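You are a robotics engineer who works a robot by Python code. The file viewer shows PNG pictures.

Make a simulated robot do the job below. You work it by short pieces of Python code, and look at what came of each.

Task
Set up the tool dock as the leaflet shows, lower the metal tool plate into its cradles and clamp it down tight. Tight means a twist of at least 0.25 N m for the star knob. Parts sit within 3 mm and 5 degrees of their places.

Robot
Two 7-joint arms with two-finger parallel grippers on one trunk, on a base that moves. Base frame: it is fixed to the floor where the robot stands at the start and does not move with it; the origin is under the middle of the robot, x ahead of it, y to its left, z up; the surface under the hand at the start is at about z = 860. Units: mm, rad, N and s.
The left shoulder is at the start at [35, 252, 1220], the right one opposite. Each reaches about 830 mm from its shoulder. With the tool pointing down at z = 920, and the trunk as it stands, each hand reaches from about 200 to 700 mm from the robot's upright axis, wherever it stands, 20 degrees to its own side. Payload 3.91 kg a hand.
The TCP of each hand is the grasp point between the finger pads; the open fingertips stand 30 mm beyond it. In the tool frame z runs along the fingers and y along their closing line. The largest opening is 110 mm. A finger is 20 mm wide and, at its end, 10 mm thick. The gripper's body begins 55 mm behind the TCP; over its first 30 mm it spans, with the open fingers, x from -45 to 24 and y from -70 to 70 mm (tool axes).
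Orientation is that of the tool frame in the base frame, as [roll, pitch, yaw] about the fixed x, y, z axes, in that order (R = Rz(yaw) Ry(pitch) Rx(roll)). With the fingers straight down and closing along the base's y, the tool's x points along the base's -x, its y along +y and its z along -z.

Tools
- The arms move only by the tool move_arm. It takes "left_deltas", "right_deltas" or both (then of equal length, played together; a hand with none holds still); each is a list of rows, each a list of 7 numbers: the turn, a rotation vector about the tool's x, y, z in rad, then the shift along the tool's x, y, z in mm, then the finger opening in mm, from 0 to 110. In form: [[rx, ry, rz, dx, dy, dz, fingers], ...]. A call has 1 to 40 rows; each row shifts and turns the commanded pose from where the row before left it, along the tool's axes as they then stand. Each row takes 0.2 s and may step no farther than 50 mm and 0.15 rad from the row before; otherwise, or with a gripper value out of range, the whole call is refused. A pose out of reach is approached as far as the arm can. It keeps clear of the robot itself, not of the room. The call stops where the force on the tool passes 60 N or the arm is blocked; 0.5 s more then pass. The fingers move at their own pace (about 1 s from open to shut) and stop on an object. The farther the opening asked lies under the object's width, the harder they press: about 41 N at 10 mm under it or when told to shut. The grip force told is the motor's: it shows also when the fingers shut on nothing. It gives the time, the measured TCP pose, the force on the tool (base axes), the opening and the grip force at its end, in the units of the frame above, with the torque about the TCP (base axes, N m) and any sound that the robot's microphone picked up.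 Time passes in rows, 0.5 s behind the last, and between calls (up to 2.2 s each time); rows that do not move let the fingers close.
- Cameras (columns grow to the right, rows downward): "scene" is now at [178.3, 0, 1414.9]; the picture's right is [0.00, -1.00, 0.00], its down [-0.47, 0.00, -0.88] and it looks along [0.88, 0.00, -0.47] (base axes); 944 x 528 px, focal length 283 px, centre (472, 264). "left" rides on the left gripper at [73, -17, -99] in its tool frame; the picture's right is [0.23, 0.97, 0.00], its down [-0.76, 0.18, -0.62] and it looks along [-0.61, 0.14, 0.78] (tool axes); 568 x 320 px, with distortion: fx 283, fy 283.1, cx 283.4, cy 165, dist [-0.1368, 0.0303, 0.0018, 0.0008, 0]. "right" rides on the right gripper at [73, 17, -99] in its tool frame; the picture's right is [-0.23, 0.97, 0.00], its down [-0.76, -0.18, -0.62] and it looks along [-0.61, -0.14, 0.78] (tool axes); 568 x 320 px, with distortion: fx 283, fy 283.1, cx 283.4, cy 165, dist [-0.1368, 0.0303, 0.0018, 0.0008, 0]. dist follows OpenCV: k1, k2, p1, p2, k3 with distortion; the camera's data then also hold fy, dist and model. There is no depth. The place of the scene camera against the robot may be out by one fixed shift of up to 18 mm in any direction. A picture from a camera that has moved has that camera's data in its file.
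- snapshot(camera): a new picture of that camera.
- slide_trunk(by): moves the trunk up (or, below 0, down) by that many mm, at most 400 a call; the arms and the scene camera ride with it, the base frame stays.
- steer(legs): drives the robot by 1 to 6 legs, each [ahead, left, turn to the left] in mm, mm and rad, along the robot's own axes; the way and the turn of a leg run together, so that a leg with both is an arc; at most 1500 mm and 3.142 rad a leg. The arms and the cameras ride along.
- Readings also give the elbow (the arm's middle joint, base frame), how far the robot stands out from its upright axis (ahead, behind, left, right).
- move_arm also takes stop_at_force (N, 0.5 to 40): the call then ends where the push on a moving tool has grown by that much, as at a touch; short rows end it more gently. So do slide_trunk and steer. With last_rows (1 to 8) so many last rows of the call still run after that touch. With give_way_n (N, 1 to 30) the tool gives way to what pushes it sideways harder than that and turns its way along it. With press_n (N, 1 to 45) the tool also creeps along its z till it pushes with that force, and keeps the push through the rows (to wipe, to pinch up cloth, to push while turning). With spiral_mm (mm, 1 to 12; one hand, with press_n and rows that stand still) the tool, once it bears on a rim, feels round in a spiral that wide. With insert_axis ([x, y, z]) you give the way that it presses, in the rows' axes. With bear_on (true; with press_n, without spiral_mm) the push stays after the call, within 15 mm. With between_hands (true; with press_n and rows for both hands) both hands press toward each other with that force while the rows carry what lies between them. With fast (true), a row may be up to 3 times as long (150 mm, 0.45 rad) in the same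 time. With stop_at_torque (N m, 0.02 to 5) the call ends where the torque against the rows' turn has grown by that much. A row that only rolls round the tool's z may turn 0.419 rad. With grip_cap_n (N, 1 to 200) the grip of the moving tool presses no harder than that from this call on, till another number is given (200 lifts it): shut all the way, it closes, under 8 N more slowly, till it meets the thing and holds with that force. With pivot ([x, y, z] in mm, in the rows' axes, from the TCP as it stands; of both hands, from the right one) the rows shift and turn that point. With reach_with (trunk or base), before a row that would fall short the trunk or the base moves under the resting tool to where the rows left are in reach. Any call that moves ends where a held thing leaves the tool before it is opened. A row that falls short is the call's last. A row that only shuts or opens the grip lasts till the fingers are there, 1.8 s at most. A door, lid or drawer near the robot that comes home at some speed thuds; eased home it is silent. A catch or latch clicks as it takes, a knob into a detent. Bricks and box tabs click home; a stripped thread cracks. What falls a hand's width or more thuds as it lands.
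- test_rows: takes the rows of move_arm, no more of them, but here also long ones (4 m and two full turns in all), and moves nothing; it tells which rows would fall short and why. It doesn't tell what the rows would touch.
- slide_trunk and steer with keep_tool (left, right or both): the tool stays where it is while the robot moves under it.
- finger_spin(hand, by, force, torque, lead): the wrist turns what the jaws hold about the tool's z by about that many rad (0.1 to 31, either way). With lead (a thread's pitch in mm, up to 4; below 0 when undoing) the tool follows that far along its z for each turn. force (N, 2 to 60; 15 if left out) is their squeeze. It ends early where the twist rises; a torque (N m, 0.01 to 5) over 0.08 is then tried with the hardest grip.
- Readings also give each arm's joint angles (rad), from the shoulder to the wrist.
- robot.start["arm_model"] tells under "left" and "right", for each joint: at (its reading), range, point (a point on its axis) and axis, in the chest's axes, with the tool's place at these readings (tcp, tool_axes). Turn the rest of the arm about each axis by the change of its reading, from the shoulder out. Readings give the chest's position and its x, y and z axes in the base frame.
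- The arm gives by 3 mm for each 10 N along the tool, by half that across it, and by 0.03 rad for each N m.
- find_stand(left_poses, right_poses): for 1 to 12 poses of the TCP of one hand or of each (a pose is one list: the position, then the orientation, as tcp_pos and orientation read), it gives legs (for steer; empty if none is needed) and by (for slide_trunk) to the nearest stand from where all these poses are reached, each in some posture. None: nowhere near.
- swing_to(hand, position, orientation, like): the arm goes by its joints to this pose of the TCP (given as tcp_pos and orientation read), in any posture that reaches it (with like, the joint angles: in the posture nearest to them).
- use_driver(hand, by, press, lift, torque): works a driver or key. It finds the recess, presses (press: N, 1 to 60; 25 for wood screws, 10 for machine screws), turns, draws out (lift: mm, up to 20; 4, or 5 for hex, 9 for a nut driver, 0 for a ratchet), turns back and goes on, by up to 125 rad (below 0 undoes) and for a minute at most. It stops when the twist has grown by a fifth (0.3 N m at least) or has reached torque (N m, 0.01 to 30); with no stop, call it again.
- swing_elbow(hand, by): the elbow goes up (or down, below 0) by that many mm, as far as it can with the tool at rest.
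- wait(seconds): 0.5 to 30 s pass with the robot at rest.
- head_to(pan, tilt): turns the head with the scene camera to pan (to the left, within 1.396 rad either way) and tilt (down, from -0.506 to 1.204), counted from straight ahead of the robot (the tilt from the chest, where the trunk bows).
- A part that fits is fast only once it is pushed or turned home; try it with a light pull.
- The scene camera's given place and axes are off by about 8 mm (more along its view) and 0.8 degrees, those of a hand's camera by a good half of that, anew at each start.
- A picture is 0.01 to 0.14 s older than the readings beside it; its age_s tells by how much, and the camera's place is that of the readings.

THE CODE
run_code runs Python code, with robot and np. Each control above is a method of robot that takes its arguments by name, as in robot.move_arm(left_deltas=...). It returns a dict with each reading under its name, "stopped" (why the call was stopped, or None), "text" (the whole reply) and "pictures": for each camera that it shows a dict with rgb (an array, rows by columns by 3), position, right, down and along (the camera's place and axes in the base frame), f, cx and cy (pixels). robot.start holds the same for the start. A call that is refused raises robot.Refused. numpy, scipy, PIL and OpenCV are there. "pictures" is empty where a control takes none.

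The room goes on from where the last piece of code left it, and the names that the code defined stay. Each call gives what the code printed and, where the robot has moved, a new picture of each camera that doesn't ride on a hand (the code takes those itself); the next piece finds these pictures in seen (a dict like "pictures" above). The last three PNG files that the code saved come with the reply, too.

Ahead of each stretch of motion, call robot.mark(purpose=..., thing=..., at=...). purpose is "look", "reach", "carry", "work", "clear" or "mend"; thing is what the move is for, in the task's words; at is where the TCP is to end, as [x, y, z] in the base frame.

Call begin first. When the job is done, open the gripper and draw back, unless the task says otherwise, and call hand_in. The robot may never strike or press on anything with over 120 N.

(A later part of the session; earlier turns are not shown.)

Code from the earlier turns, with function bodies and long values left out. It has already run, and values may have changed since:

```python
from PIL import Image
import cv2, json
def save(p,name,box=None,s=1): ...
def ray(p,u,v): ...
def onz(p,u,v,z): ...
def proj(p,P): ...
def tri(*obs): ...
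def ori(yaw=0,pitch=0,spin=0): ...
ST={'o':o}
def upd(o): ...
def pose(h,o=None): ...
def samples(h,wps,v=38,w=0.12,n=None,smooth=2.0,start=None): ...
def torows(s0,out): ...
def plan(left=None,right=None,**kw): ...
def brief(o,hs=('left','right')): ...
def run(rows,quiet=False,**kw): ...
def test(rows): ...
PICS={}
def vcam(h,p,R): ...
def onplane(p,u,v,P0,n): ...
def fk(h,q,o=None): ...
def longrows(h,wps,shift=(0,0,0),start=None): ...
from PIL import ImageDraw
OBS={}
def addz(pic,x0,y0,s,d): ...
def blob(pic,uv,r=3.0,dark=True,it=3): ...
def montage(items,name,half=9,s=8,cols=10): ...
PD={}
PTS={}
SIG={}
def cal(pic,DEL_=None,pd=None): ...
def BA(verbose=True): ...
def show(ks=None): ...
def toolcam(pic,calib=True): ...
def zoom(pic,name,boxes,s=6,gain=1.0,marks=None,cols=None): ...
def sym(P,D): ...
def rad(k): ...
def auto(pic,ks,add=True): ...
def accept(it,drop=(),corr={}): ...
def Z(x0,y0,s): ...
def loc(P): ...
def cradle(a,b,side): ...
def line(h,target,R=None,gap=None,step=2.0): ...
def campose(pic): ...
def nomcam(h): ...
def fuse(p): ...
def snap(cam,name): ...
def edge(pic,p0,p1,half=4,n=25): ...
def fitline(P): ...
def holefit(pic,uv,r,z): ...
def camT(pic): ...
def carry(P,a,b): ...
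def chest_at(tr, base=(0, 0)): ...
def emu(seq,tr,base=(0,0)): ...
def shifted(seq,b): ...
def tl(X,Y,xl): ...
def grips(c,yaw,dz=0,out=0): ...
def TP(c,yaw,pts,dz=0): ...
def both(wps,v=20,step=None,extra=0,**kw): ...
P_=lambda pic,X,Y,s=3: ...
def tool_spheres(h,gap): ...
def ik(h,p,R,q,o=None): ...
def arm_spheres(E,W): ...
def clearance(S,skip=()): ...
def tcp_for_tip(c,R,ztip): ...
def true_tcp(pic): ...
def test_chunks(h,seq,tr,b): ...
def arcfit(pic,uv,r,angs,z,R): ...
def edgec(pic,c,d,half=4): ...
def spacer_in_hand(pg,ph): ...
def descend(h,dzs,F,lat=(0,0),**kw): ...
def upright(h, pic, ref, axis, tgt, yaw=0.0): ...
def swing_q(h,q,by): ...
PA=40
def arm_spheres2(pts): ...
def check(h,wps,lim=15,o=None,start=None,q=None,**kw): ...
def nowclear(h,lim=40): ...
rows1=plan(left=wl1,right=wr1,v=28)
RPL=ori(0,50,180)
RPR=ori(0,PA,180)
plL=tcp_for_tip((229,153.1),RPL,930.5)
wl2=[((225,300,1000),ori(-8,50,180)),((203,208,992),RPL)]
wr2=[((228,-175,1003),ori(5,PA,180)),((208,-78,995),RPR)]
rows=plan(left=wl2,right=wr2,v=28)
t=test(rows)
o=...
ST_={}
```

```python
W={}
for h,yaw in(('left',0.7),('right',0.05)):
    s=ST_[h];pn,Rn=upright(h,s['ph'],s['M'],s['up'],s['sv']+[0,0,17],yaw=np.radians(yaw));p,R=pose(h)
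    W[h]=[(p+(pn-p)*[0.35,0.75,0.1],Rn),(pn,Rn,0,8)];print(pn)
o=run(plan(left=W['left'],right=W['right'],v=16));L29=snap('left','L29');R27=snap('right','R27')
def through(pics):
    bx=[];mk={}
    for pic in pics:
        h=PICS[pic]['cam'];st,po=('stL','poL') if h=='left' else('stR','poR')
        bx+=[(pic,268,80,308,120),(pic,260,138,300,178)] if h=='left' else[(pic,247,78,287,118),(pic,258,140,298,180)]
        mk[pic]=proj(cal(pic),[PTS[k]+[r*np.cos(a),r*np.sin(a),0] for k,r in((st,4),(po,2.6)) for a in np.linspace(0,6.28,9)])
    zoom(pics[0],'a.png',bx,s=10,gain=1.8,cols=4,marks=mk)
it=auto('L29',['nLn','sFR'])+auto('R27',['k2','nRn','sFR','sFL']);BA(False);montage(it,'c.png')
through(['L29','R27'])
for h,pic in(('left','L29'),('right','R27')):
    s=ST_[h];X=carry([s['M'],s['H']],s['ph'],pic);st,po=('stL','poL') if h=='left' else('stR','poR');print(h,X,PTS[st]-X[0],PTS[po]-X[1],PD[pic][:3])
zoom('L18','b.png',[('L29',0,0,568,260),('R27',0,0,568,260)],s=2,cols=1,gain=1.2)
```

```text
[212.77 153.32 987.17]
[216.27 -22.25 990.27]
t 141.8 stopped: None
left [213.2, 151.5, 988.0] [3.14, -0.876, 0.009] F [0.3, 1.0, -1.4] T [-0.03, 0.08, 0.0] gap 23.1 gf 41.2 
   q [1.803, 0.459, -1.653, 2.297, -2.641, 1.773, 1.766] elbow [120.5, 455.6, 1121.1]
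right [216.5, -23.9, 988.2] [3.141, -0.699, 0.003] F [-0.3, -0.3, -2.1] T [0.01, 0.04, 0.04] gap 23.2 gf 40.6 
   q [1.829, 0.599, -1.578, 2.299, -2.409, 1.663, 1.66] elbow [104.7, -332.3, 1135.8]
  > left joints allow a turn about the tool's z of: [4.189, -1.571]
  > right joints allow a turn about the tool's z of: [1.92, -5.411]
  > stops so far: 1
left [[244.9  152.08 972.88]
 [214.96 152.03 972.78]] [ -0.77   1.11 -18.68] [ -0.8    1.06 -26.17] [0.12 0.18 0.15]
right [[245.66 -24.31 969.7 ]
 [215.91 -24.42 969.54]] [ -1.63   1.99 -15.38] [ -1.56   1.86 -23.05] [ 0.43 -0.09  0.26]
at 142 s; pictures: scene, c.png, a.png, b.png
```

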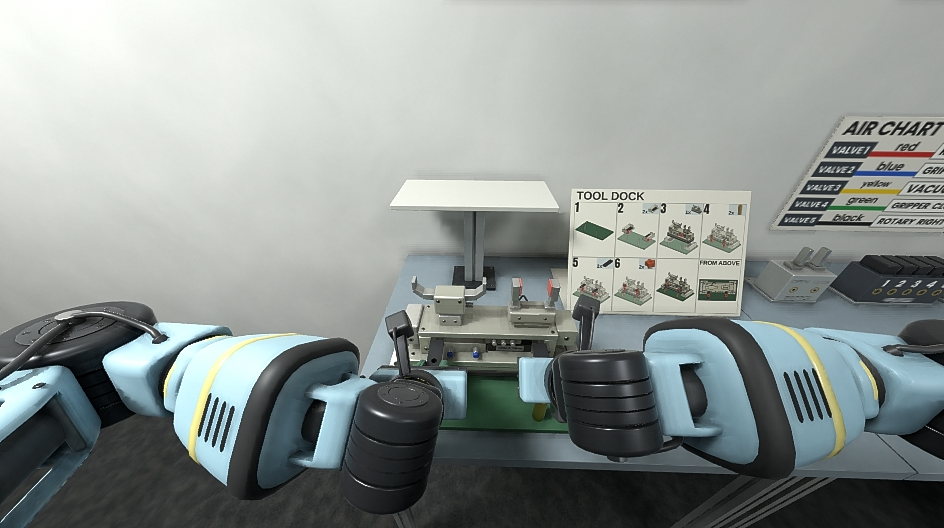

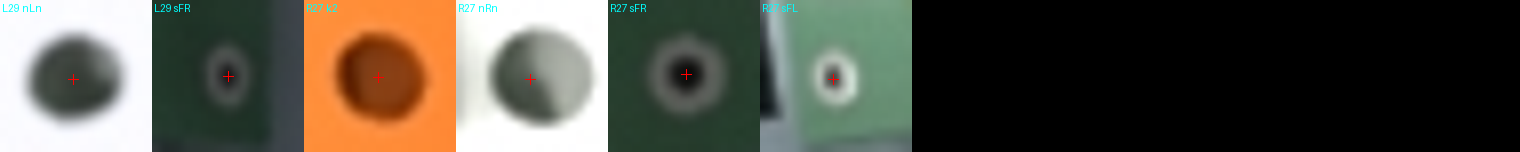

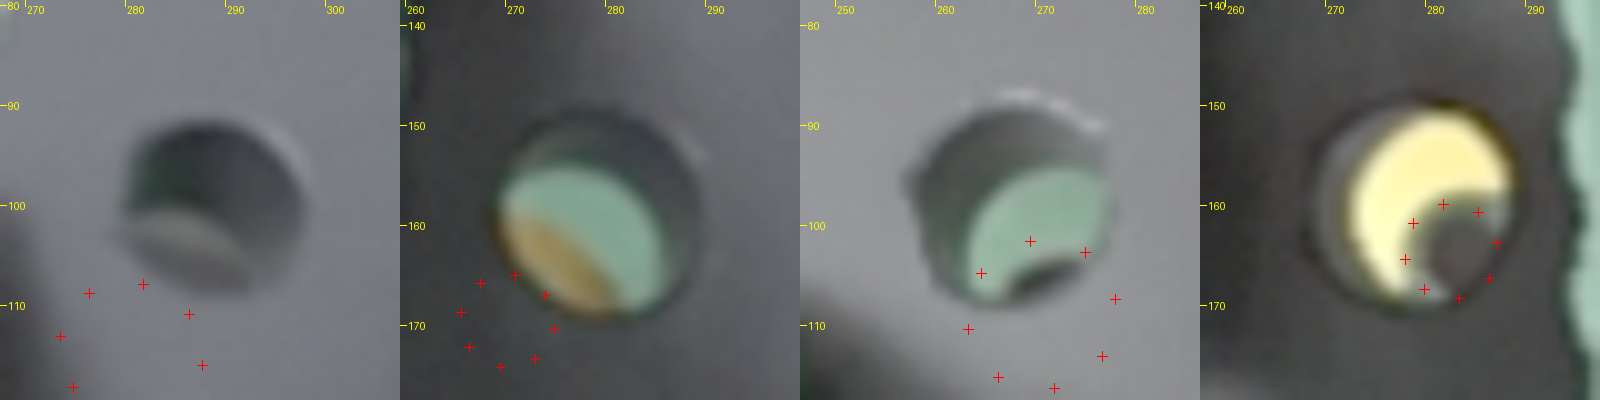

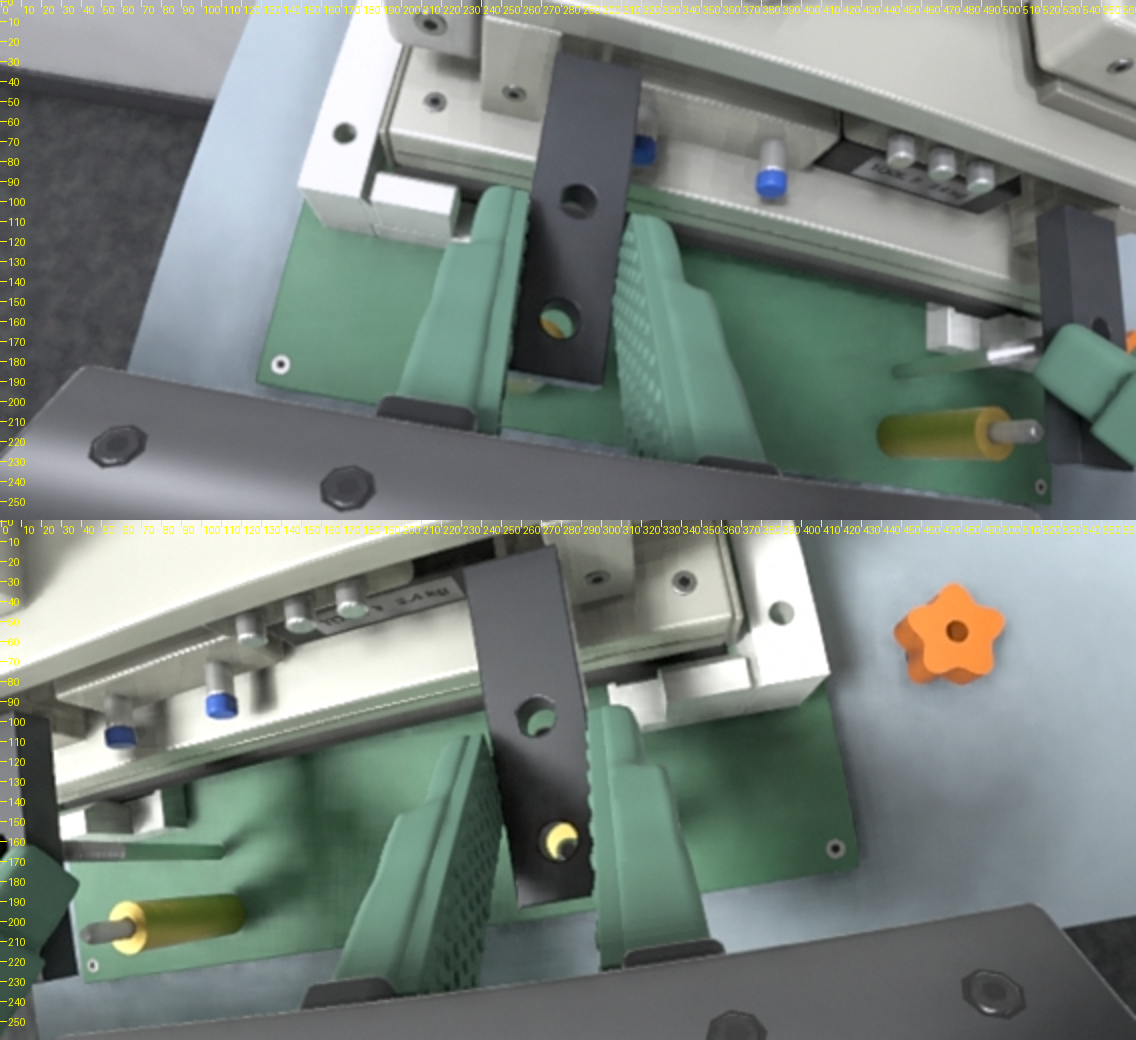

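```python
OBS[('R27','nRn')]+=[1.4,-0.2];it=auto('L29',['sFL']);OBS[('R27','poR')]=np.array([283.5,164.5]);SIG[('R27','poR')]=0.5;BA(False)
def offs(h,pic):
    s=ST_[h];X=carry([s['M'],s['H']],s['ph'],pic);st,po=('stL','poL') if h=='left' else('stR','poR');print(h,'to stud',PTS[st]-X[0],'to post',PTS[po]-X[1],PD.get(pic,np.zeros(3))[:3]);return PTS[st]-X[0]
dl=offs('left','L29');dr=offs('right','R27')
p,R=pose('left')
rows=torows((p,R),[(p+[dl[0],dl[1],-1.5],R,0),(p+[dl[0],dl[1],-3],R,0)]+[(p+[dl[0],dl[1],-d],R,0) for d in [4.5,6,7.5,9,11,13,15,17,20,23,26,29,31,33,35,37]])
o=run({'left_deltas':rows},stop_at_force=6)
L30=snap('left','L30');it=auto('L30',['nLn','sFR','sFL']);BA(False);offs('left','L30')
zoom('L30','b.png',[(130,0,430,240)],s=4,gain=1.3)
```

```text
left to stud [ -0.81   1.06 -18.67] to post [ -0.85   1.   -26.19] [0.13 0.19 0.14]
right to stud [ -1.63   1.51 -15.41] to post [ -1.57   1.37 -23.11] [0.45 0.25 0.29]
t 145.9 stopped: stopped in row 18 (left hand): the force on the tool changed by as much as was asked; the commanded pose now lies on the row's line, as far along as the tool got
left [211.9, 151.7, 956.1] [3.14, -0.877, 0.017] F [0.6, 0.1, 0.3] T [-0.01, 0.04, 0.0] gap 23.1 gf 40.8 
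   q [1.841, 0.438, -1.812, 2.264, -2.679, 1.702, 1.883] elbow [122.1, 448.9, 1131.4]
  > left joints allow a turn about the tool's z of: [5.76, -1.396]
  > stops so far: 1
  > stopped in row 18 (left hand): the force on the tool changed by as much as was asked; the commanded pose now lies on the row's line, as far along as the tool got
left to stud [ 0.25  0.11 13.22] to post [0.21 0.27 5.7 ] [ 0.01  0.14 -0.01]
at 146 s; pictures: scene, b.png
```

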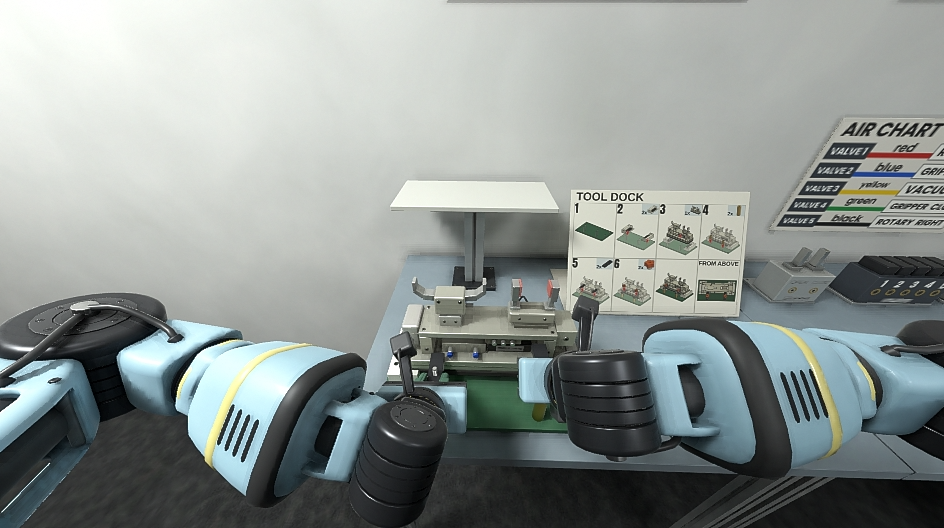

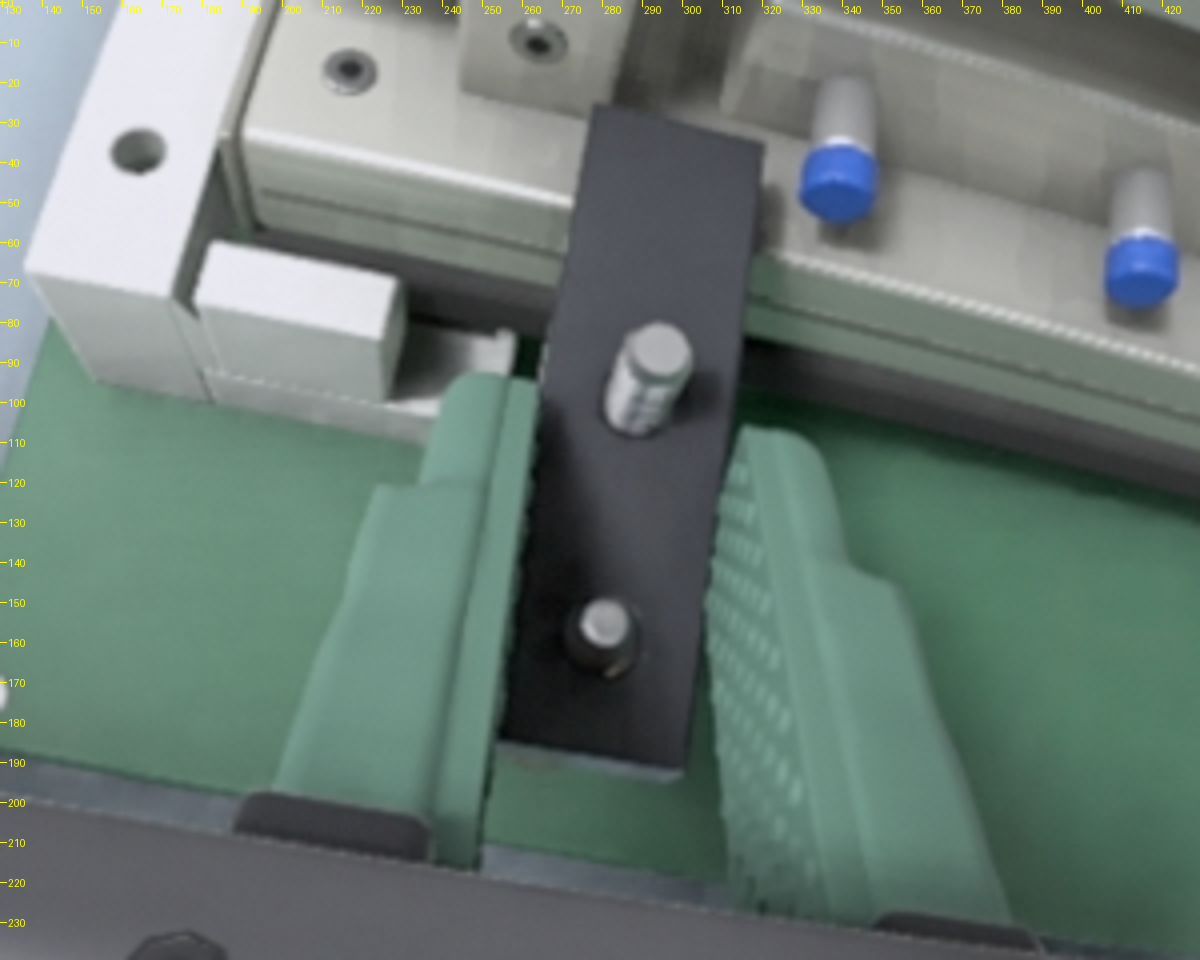

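```python
R28=snap('right','R28')
for k,r in(('k2',8),('sFR',3),('sFL',2)): OBS[('R28',k)]=blob('R28',OBS[('R27',k)],r)
sh=np.mean([OBS[('R28',k)]-blob('R27',OBS[('R27',k)],r) for k,r in(('k2',8),('sFR',3))],0);print(sh)
OBS[('R28','nRn')]=OBS[('R27','nRn')]+sh;BA(False);dr=offs('right','R28');through(['R27','R28'])
p,R=pose('right')
rows=torows((p,R),[(p+[dr[0],dr[1],0],R,0),(p+[dr[0],dr[1],-0.7],R,0)]+[(p+[dr[0],dr[1],-d],R,0) for d in [2,3.5,5,6.5,8,10,12,14,17,20,23,26,28,30,32,34]])
o=run({'right_deltas':rows},stop_at_force=6)
R29=snap('right','R29');offs('right','R29')
zoom('R29','b.png',[(130,0,430,240)],s=4,gain=1.3)
```

```text
[-0.14 -0.38]
right to stud [ -1.72   1.63 -14.96] to post [ -1.66   1.41 -22.67] [ 0.59  0.24 -0.12]
t 150.1 stopped: stopped in row 18 (right hand): the force on the tool changed by as much as was asked; the commanded pose now lies on the row's line, as far along as the tool got
right [215.0, -21.7, 959.6] [-3.141, -0.699, 0.002] F [-0.3, -0.7, 0.3] T [0.0, 0.07, 0.01] gap 23.2 gf 41.5 
   q [1.763, 0.592, -1.625, 2.279, -2.499, 1.635, 1.676] elbow [101.5, -331.1, 1117.1]
  > right joints allow a turn about the tool's z of: [1.92, -5.411]
  > stops so far: 1
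  > stopped in row 18 (right hand): the force on the tool changed by as much as was asked; the commanded pose now lies on the row's line, as far along as the tool got
right to stud [ 0.52 -1.37 13.12] to post [ 0.59 -1.55  5.32] [0. 0. 0.]
at 150 s; pictures: scene, a.png, b.png
```

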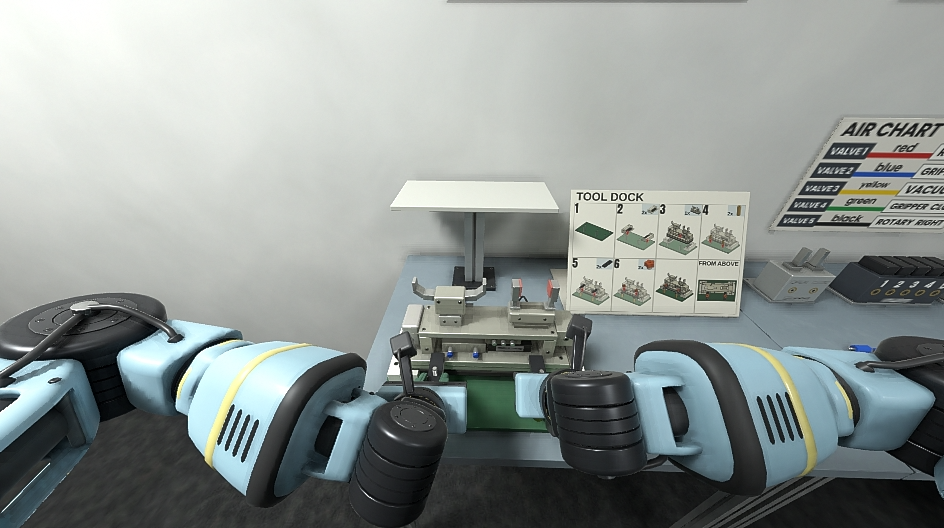

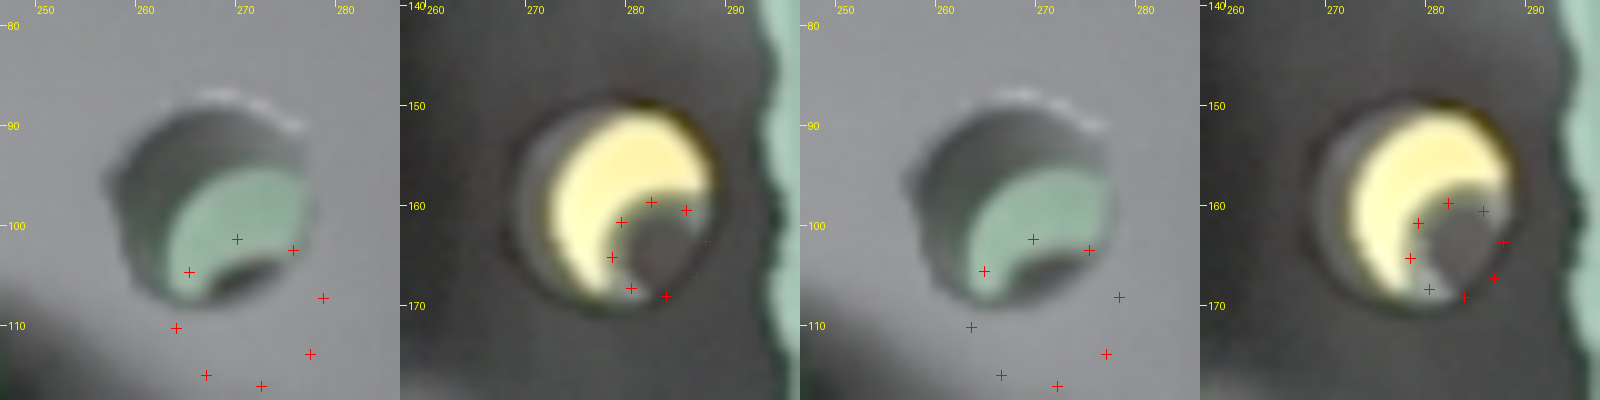

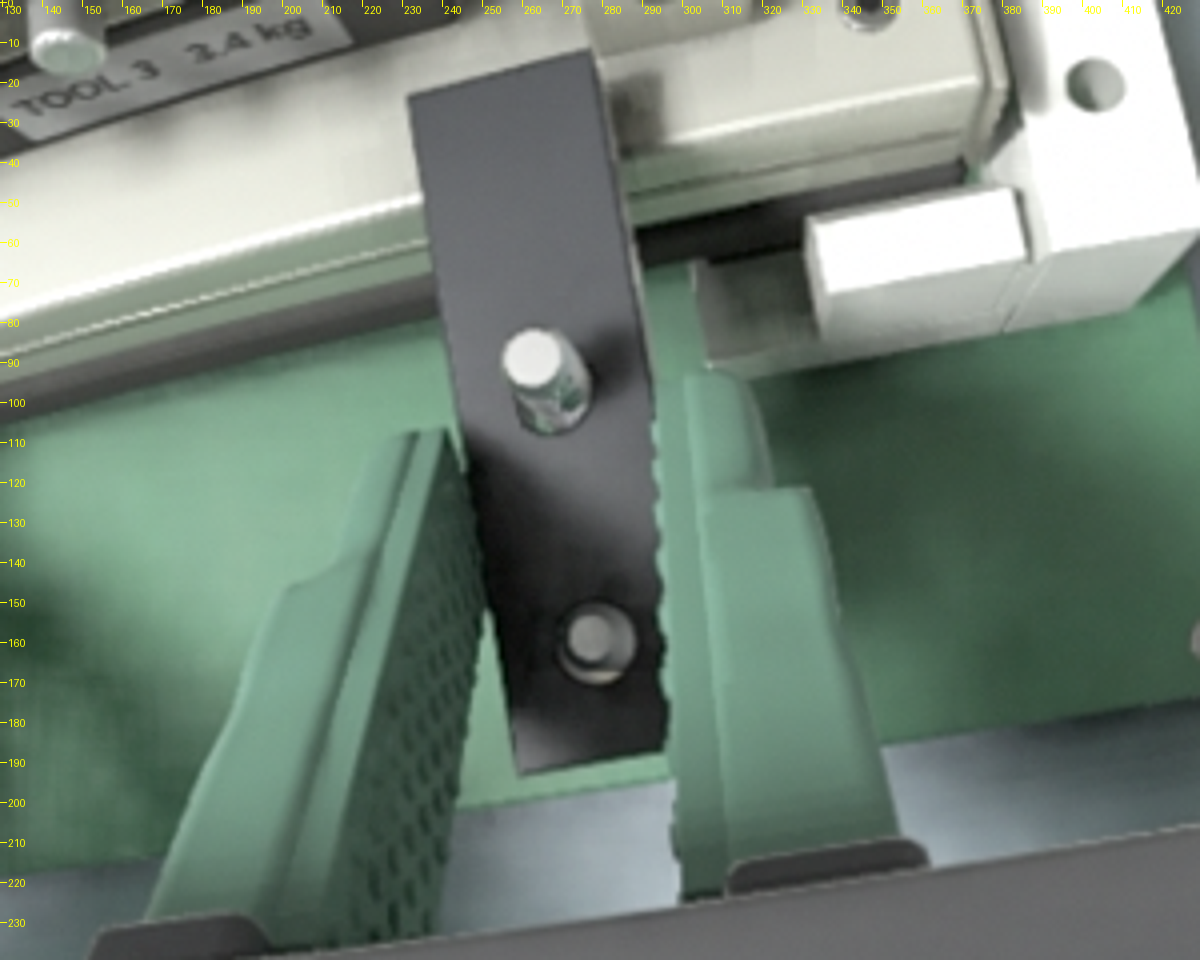

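```python
def star(pic,c,z):
    cc=cal(pic);s=8;n=28*s;xs=(np.arange(2*n)-n+.5)/s
    X,Y=np.meshgrid(xs,xs,indexing='ij');uv=proj(cc,np.c_[c[0]-X.ravel(),c[1]-Y.ravel(),np.full(X.size,z)]).astype(np.float32)
    im=cv2.remap(PICS[pic]['rgb'],uv[:,0].reshape(X.shape),uv[:,1].reshape(X.shape),cv2.INTER_CUBIC)
    I=Image.fromarray(im);D=ImageDraw.Draw(I)
    for r in(4,14,20): D.ellipse([n-r*s,n-r*s,n+r*s,n+r*s],outline='blue')
    for a in range(0,360,10): 
        u=np.array([-np.sin(np.radians(a)),-np.cos(np.radians(a))]);D.line([*(n+u*21*s),*(n+u*(24 if a%30==0 else 22.5)*s)],fill='black')
        if a%30==0: D.text(tuple(n+u*26*s-[8,5]),str(a),fill='black')
    D.text((3,3),pic,fill='black');return I
M=Image.new('RGB',(448*4,448))
for i,(pic,k) in enumerate([('L27','k1'),('L22','k1'),('R26','k2'),('R13','k2')]): M.paste(star(pic,PTS[k],PTS[k][2]),(448*i,0))
M.save('a.png')
k=PTS['k1'];zoom('S11','b.png',[('S11',412,302,452,342),('S11',638,398,678,438),('L23',85,50,145,110)],s=10,marks={'S11':proj(cal('S11'),[PTS[j]*[1,1,0]+[-r*np.cos(a),r*np.sin(a),z] for j in('k1','k2') for r,z in((8,860),) for a in(-1.2,0,1.2)]),'L23':[]})
```

```text
at 150 s; pictures: a.png, b.png
```

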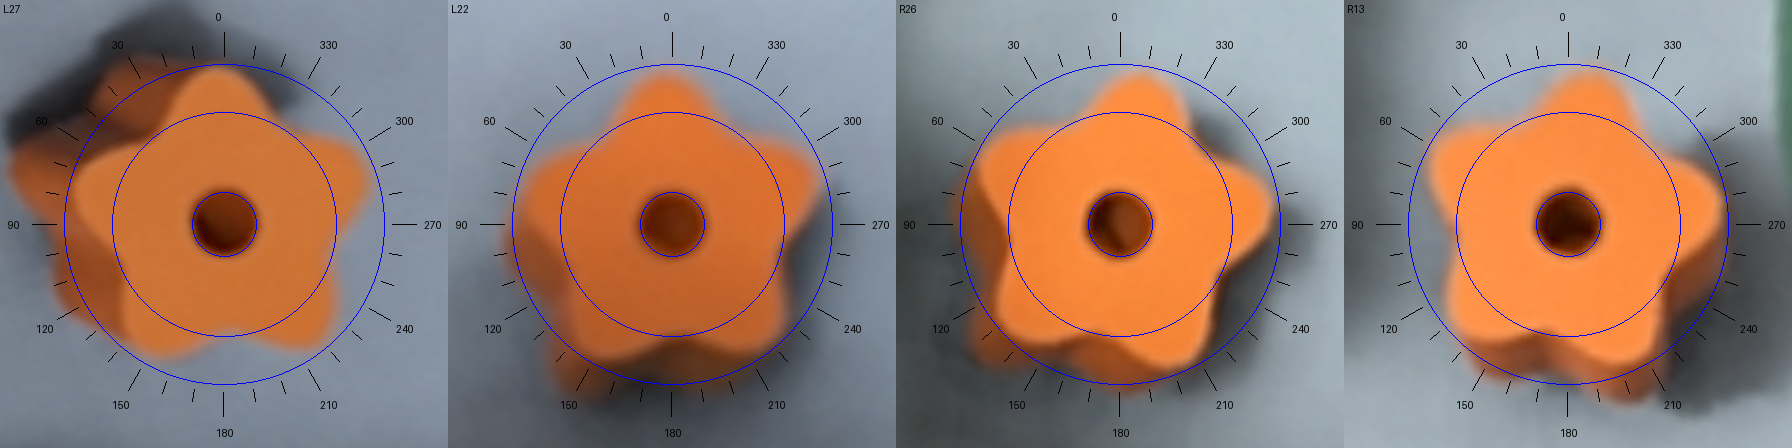

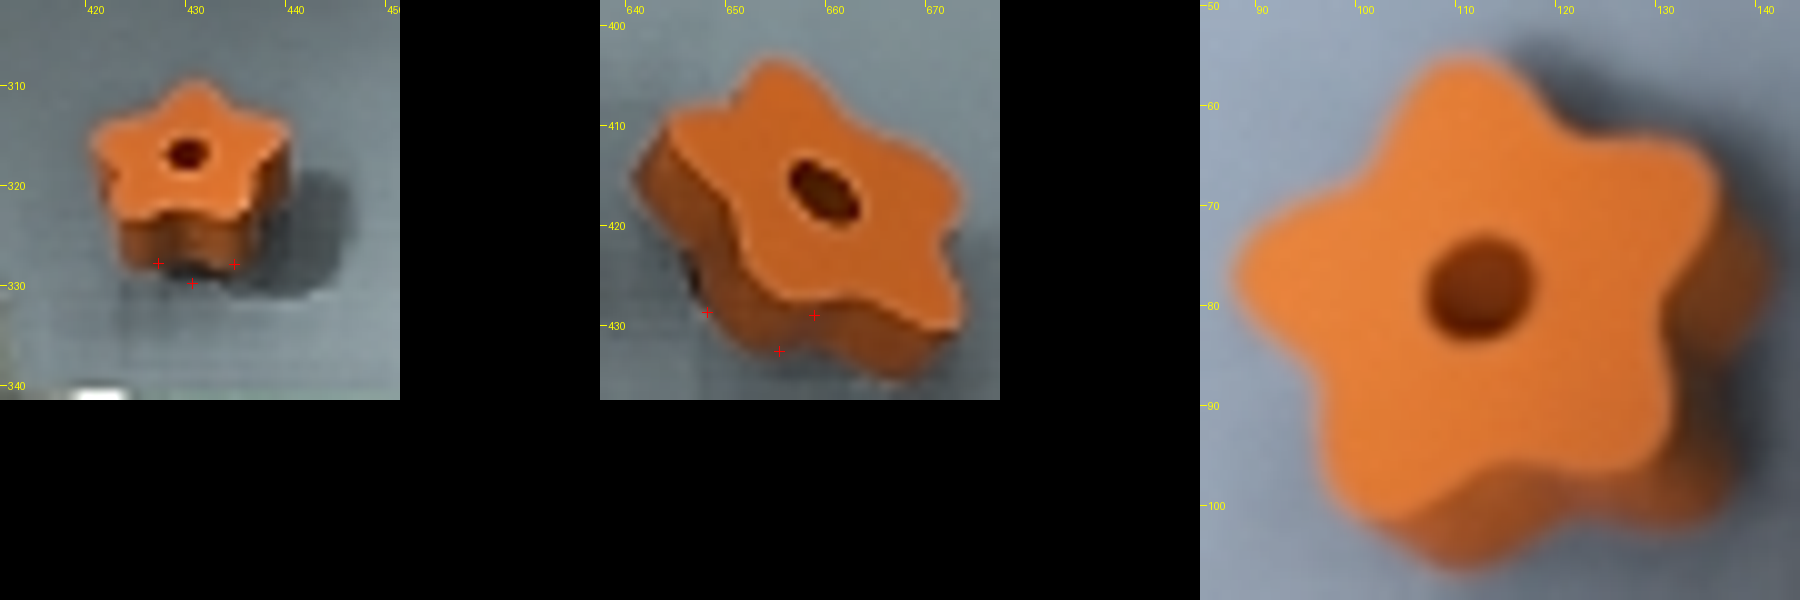

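```python
pl,Rl=pose('left');pr,Rr=pose('right');k1=PTS['k1'];k2=PTS['k2']
RK1=ori(74,0,0);RK2=ori(-10,0,0)
for db in(100,130,160):
  wl1=[(pl+[0,0,45],Rl,38),((250,290,1010),ori(0,22,-135),50),((452-db,305,990),ori(80,0,0),54)]
  wr1=[(pr+[0,0,45],Rr,38),((205,-120,1005),ori(0,18,100),50),((273-db,-173,960),RK2,54)]
  print('db',db);ql=check('left',wl1);qr=check('right',wr1)
  o2=dict(ST['o']);o2['chest position']=list(np.array(o2['chest position'])+[db,0,0])
  wl2=[((452,200,950),RK1,54),((452.5,168.4,935),RK1,54),((452.5,168.4,902),RK1,54),((452,172,935),RK1,36),((445,300,985),RK1),((330,310,1020),ori(35,0,0)),((240,260,1020),ori(10,0,0)),((244,153,1010),ori(10,0,0)),((244,153,984),ori(36,0,0)),((244,153,984),ori(-36,0,0))]
  wr2=[((273,-172.6,902),RK2,54),((265,-172,1015),RK2,36),((244,-22,1010),ori(10,0,0)),((244,-22,984),ori(36,0,0)),((244,-22,984),ori(-36,0,0))]
  check('left',wl2,o=o2,q=ql,start=(np.array(wl1[-1][0])+[db,0,0],wl1[-1][1]));check('right',wr2,o=o2,q=qr,start=(np.array(wr1[-1][0])+[db,0,0],wr1[-1][1]))
  print(robot.test_rows(left_deltas=longrows('left',wl1+shifted(wl2,(db,0))))['text'][:150],robot.test_rows(right_deltas=longrows('right',wr1+shifted(wr2,(db,0))))['text'][:150])
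```

```text
db 100
left 20 rows; end q [ 2.09  0.57 -1.78  1.34 -1.43  1.46 -1.  ] elbow [ 106.  490. 1210.] err 0.1 {('tip', 'stL'): (7, 1), ('tip', 'poL'): (9, 1), ('finger', 'poL'): (10, 1)}
right 29 rows; end q [ 2.06  1.01 -1.78  2.14 -1.59  1.44 -1.83] elbow [  17. -436. 1191.] err 0.0 {('tip', 'stR'): (7, 1), ('tip', 'poR'): (9, 1), ('finger', 'poR'): (13, 1)}
left 38 rows; end q [ 2.11  0.47 -1.73  2.08 -1.51  1.42 -2.18] elbow [ 220.  458. 1217.] err 0.0 {('arm', 'shelf'): (13, 6), ('tip', 'blue'): (13, 27), ('tip', 'stL'): (13, 27), ('tip', 'poL'): (14, 38)}
right 25 rows; end q [ 2.09  0.58 -1.72  2.14 -1.52  1.44 -0.96] elbow [ 208. -326. 1211.] err 0.0 {('tip', 'stR'): (13, 14), ('tip', 'poR'): (14, 25)}
every row is in reach every row is in reach
db 130
left 20 rows; end q [ 2.11  0.64 -1.79  1.5  -1.44  1.45 -0.91] elbow [  94.  510. 1213.] err 0.1 {('tip', 'stL'): (7, 1), ('tip', 'poL'): (9, 1), ('finger', 'poL'): (10, 1)}
right 29 rows; end q [ 2.07  1.06 -1.79  2.25 -1.61  1.44 -1.77] elbow [   4. -446. 1191.] err 0.0 {('tip', 'stR'): (7, 1), ('tip', 'poR'): (9, 1), ('finger', 'poR'): (13, 1)}
left 38 rows; end q [ 2.12  0.47 -1.74  2.18 -1.51  1.41 -2.08] elbow [ 250.  458. 1221.] err 0.0 {('arm', 'shelf'): (13, 6), ('tip', 'blue'): (13, 27), ('tip', 'stL'): (13, 27), ('tip', 'poL'): (14, 38)}
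right 25 rows; end q [ 2.1   0.58 -1.72  2.24 -1.53  1.44 -0.87] elbow [ 237. -328. 1213.] err 0.0 {('tip', 'stR'): (13, 14), ('tip', 'poR'): (14, 25)}
every row is in reach every row is in reach
db 160
left 20 rows; end q [ 2.13  0.71 -1.8   1.64 -1.45  1.44 -0.83] elbow [  82.  528. 1216.] err 0.0 {('tip', 'stL'): (7, 1), ('tip', 'poL'): (9, 1), ('finger', 'poL'): (10, 1)}
right 29 rows; end q [ 2.07  1.1  -1.79  2.36 -1.63  1.45 -1.71] elbow [  -8. -454. 1190.] err 0.0 {('tip', 'stR'): (7, 1), ('tip', 'poR'): (9, 1), ('finger', 'poR'): (13, 1)}
left 38 rows; end q [ 2.13  0.46 -1.74  2.27 -1.52  1.4  -1.98] elbow [ 280.  455. 1225.] err 0.0 {('arm', 'shelf'): (13, 6), ('tip', 'blue'): (13, 27), ('tip', 'stL'): (13, 27), ('tip', 'poL'): (14, 38)}
right 25 rows; end q [ 2.1   0.58 -1.72  2.33 -1.54  1.44 -0.77] elbow [ 268. -327. 1214.] err 0.0 {('tip', 'stR'): (13, 14), ('tip', 'poR'): (14, 25)}
every row is in reach every row is in reach
at 150 s; pictures: scene
```

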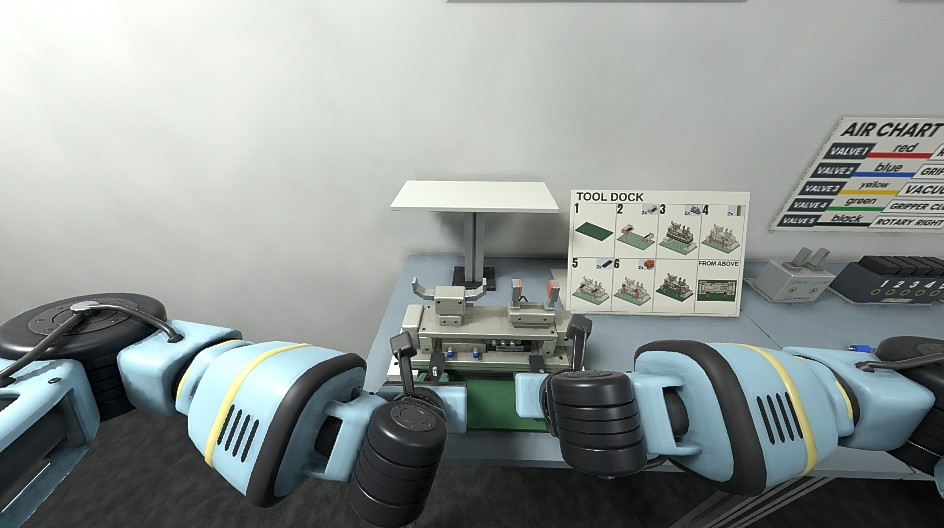

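```python
db=130
robot.mark(purpose='clear',thing='straps',at=(pl+[0,0,45]).tolist())
o=run({'left_deltas':[[0,0,0,0,0,0,38]],'right_deltas':[[0,0,0,0,0,0,38]]},quiet=True)
L31=snap('left','L31');R30=snap('right','R30')
wl1=[(pl+[0,0,48],Rl,38),((235,290,1010),ori(0,22,-135),50),((446-db,315,990),ori(78,0,0),56)]
wr1=[(pr+[0,0,48],Rr,38),((200,-120,1005),ori(0,18,100),50),((273-db,-173,950),RK2,56)]
rows=plan(left=wl1,right=wr1,v=36,w=0.145);t=test(rows)
if 'every row' in t['text']:
    robot.mark(purpose='reach',thing='star knobs',at=[452.5,168.4,902])
    o=run(rows);S17=snap('scene','S17')
    o=upd(robot.steer(legs=[[db,0,0]]));brief(o);print(o['robot x, y, heading'])
    wl2=[((446,215,950),RK1,56),((449,172,936),RK1,56)];check('left',wl2+[((452.5,168.4,902),RK1,54)],v=25)
    zoom('S17','a.png',[(360,260,620,450)],s=6)
```

```text
25 rows: every row is in reach
t 156.4 stopped: None
left [316.7, 315.6, 990.9] [3.142, 0.0, -1.777] F [0.8, -0.7, -0.3] T [-0.03, 0.0, -0.03] gap 56.5 gf 0.1 
   q [2.108, 0.684, -1.763, 1.536, -1.459, 1.471, -0.944] elbow [87.7, 523.5, 1206.8]
right [144.2, -174.6, 950.3] [3.139, 0.001, 2.967] F [-0.6, -0.4, 0.2] T [0.0, 0.0, 0.0] gap 56.3 gf 0.1 
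   q [2.058, 1.066, -1.792, 2.257, -1.63, 1.429, -1.773] elbow [5.5, -446.9, 1180.7]
  > left joints allow a turn about the tool's z of: [1.92, -4.189]
  > right joints allow a turn about the tool's z of: [4.712, -1.222]
  > stops so far: 1
t 158.3 stopped: None
left [442.2, 317.2, 991.0] [3.142, 0.0, -1.775] F [0.6, -0.1, -0.9] T [0.02, 0.0, -0.01] gap 56.5 gf 0.0 
   q [2.108, 0.686, -1.763, 1.536, -1.459, 1.473, -0.944] elbow [214.6, 521.7, 1204.3]
right [271.0, -173.5, 950.6] [3.139, 0.001, 2.967] F [0.1, 0.2, 0.3] T [0.02, -0.02, 0.02] gap 56.3 gf 0.0 
   q [2.058, 1.065, -1.792, 2.257, -1.628, 1.429, -1.773] elbow [131.8, -445.7, 1182.6]
  > stops so far: 1
[-108.7, 83.7, 0.001]
left 10 rows; end q [ 1.95  0.31 -1.8   1.32 -1.53  1.34 -0.84] elbow [ 269.  407. 1161.] err 0.0 {('arm', 'shelf'): (14, 9), ('tip', 'table'): (12, 10), ('tip', 'plate'): (10, 10), ('finger', 'crL'): (13, 8), ('arm', 'angj'): (31, 10)}
at 158 s; pictures: scene, a.png
```

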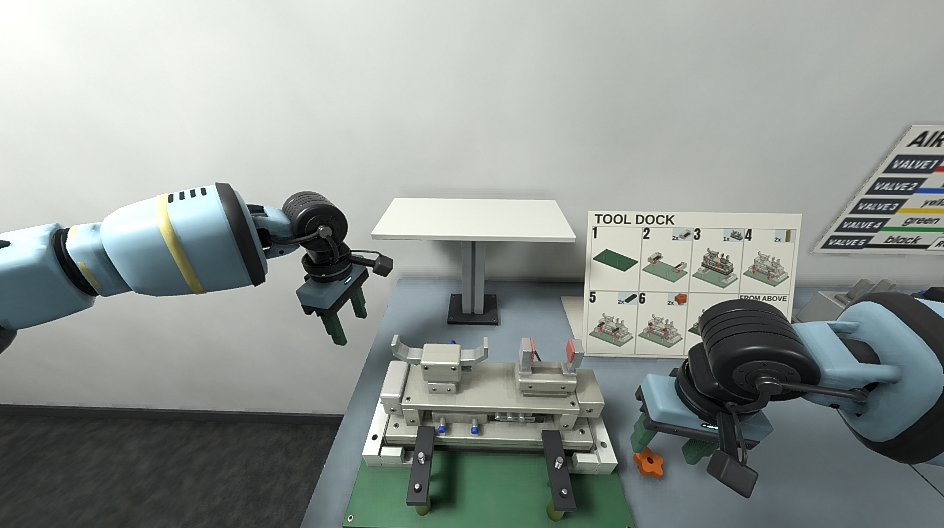

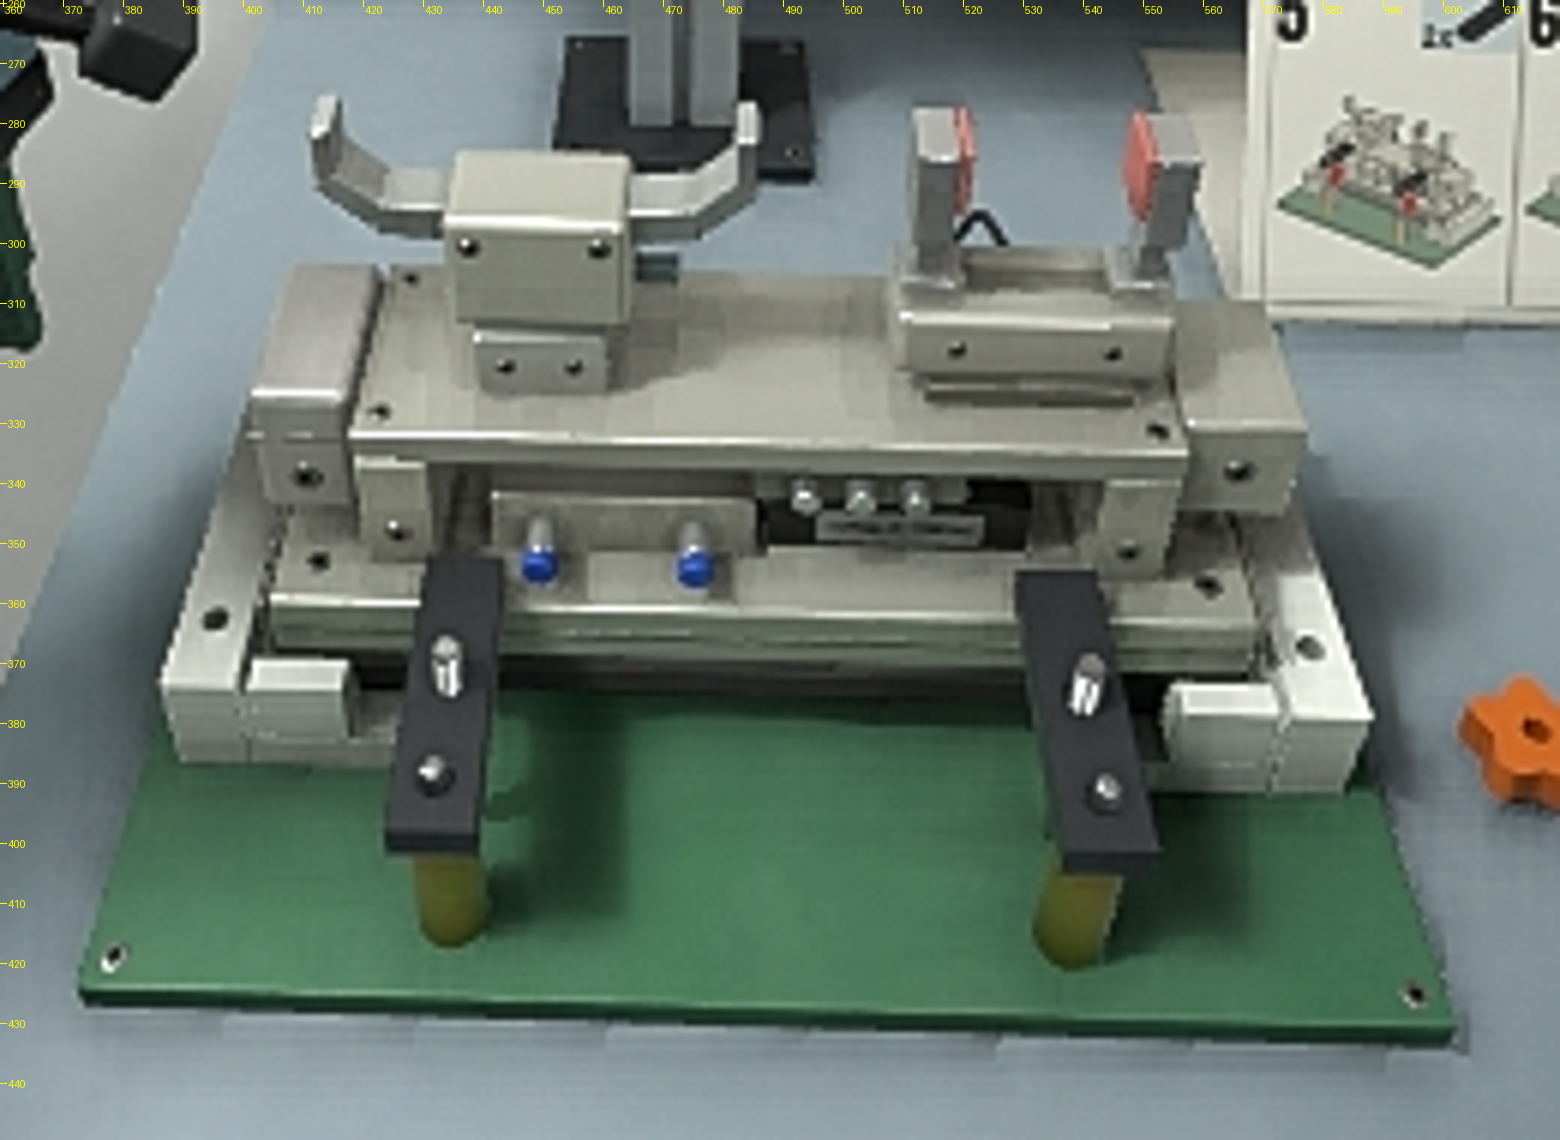

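```python
wl2=[((447,220,955),RK1,54),((450,170,935),RK1,52)];wr2=[((273,-172.6,935),RK2,52)]
o=run(plan(left=wl2,right=wr2,v=26));nowclear('left')
L32=snap('left','L32');R31=snap('right','R31')
ks=['k1','k2','sBL','sBR','nLf','nRn','nRf','fFL']
zoom('L18','b.png',[('L32',0,0,568,260),('R31',0,0,568,260)],s=3,cols=1,marks={k:proj(cal(k),[PTS[j] for j in ks]) for k in('L32','R31')})
M=Image.new('RGB',(448*2,448))
for i,(pic,k) in enumerate([('L32','k1'),('R31','k2')]): M.paste(star(pic,PTS[k],PTS[k][2]),(448*i,0))
M.save('a.png')
```

```text
t 160.6 stopped: None
left [452.0, 170.4, 935.5] [-3.139, 0.005, -1.849] F [-0.2, -0.4, -0.6] T [0.0, -0.02, -0.02] gap 52.2 gf 0.0 
   q [1.988, 0.319, -1.754, 1.349, -1.518, 1.405, -0.829] elbow [263.8, 410.0, 1178.7]
right [272.6, -172.8, 935.6] [3.141, 0.001, 2.967] F [-0.3, 0.4, -0.2] T [0.05, -0.06, -0.03] gap 52.4 gf 0.0 
   q [2.023, 1.056, -1.806, 2.243, -1.67, 1.405, -1.772] elbow [133.5, -444.2, 1177.6]
  > left joints allow a turn about the tool's z of: [2.094, -3.84]
  > right joints allow a turn about the tool's z of: [4.712, -1.222]
  > stops so far: 1
left {('arm', 'shelf'): 14}
at 161 s; pictures: scene, b.png, a.png
```

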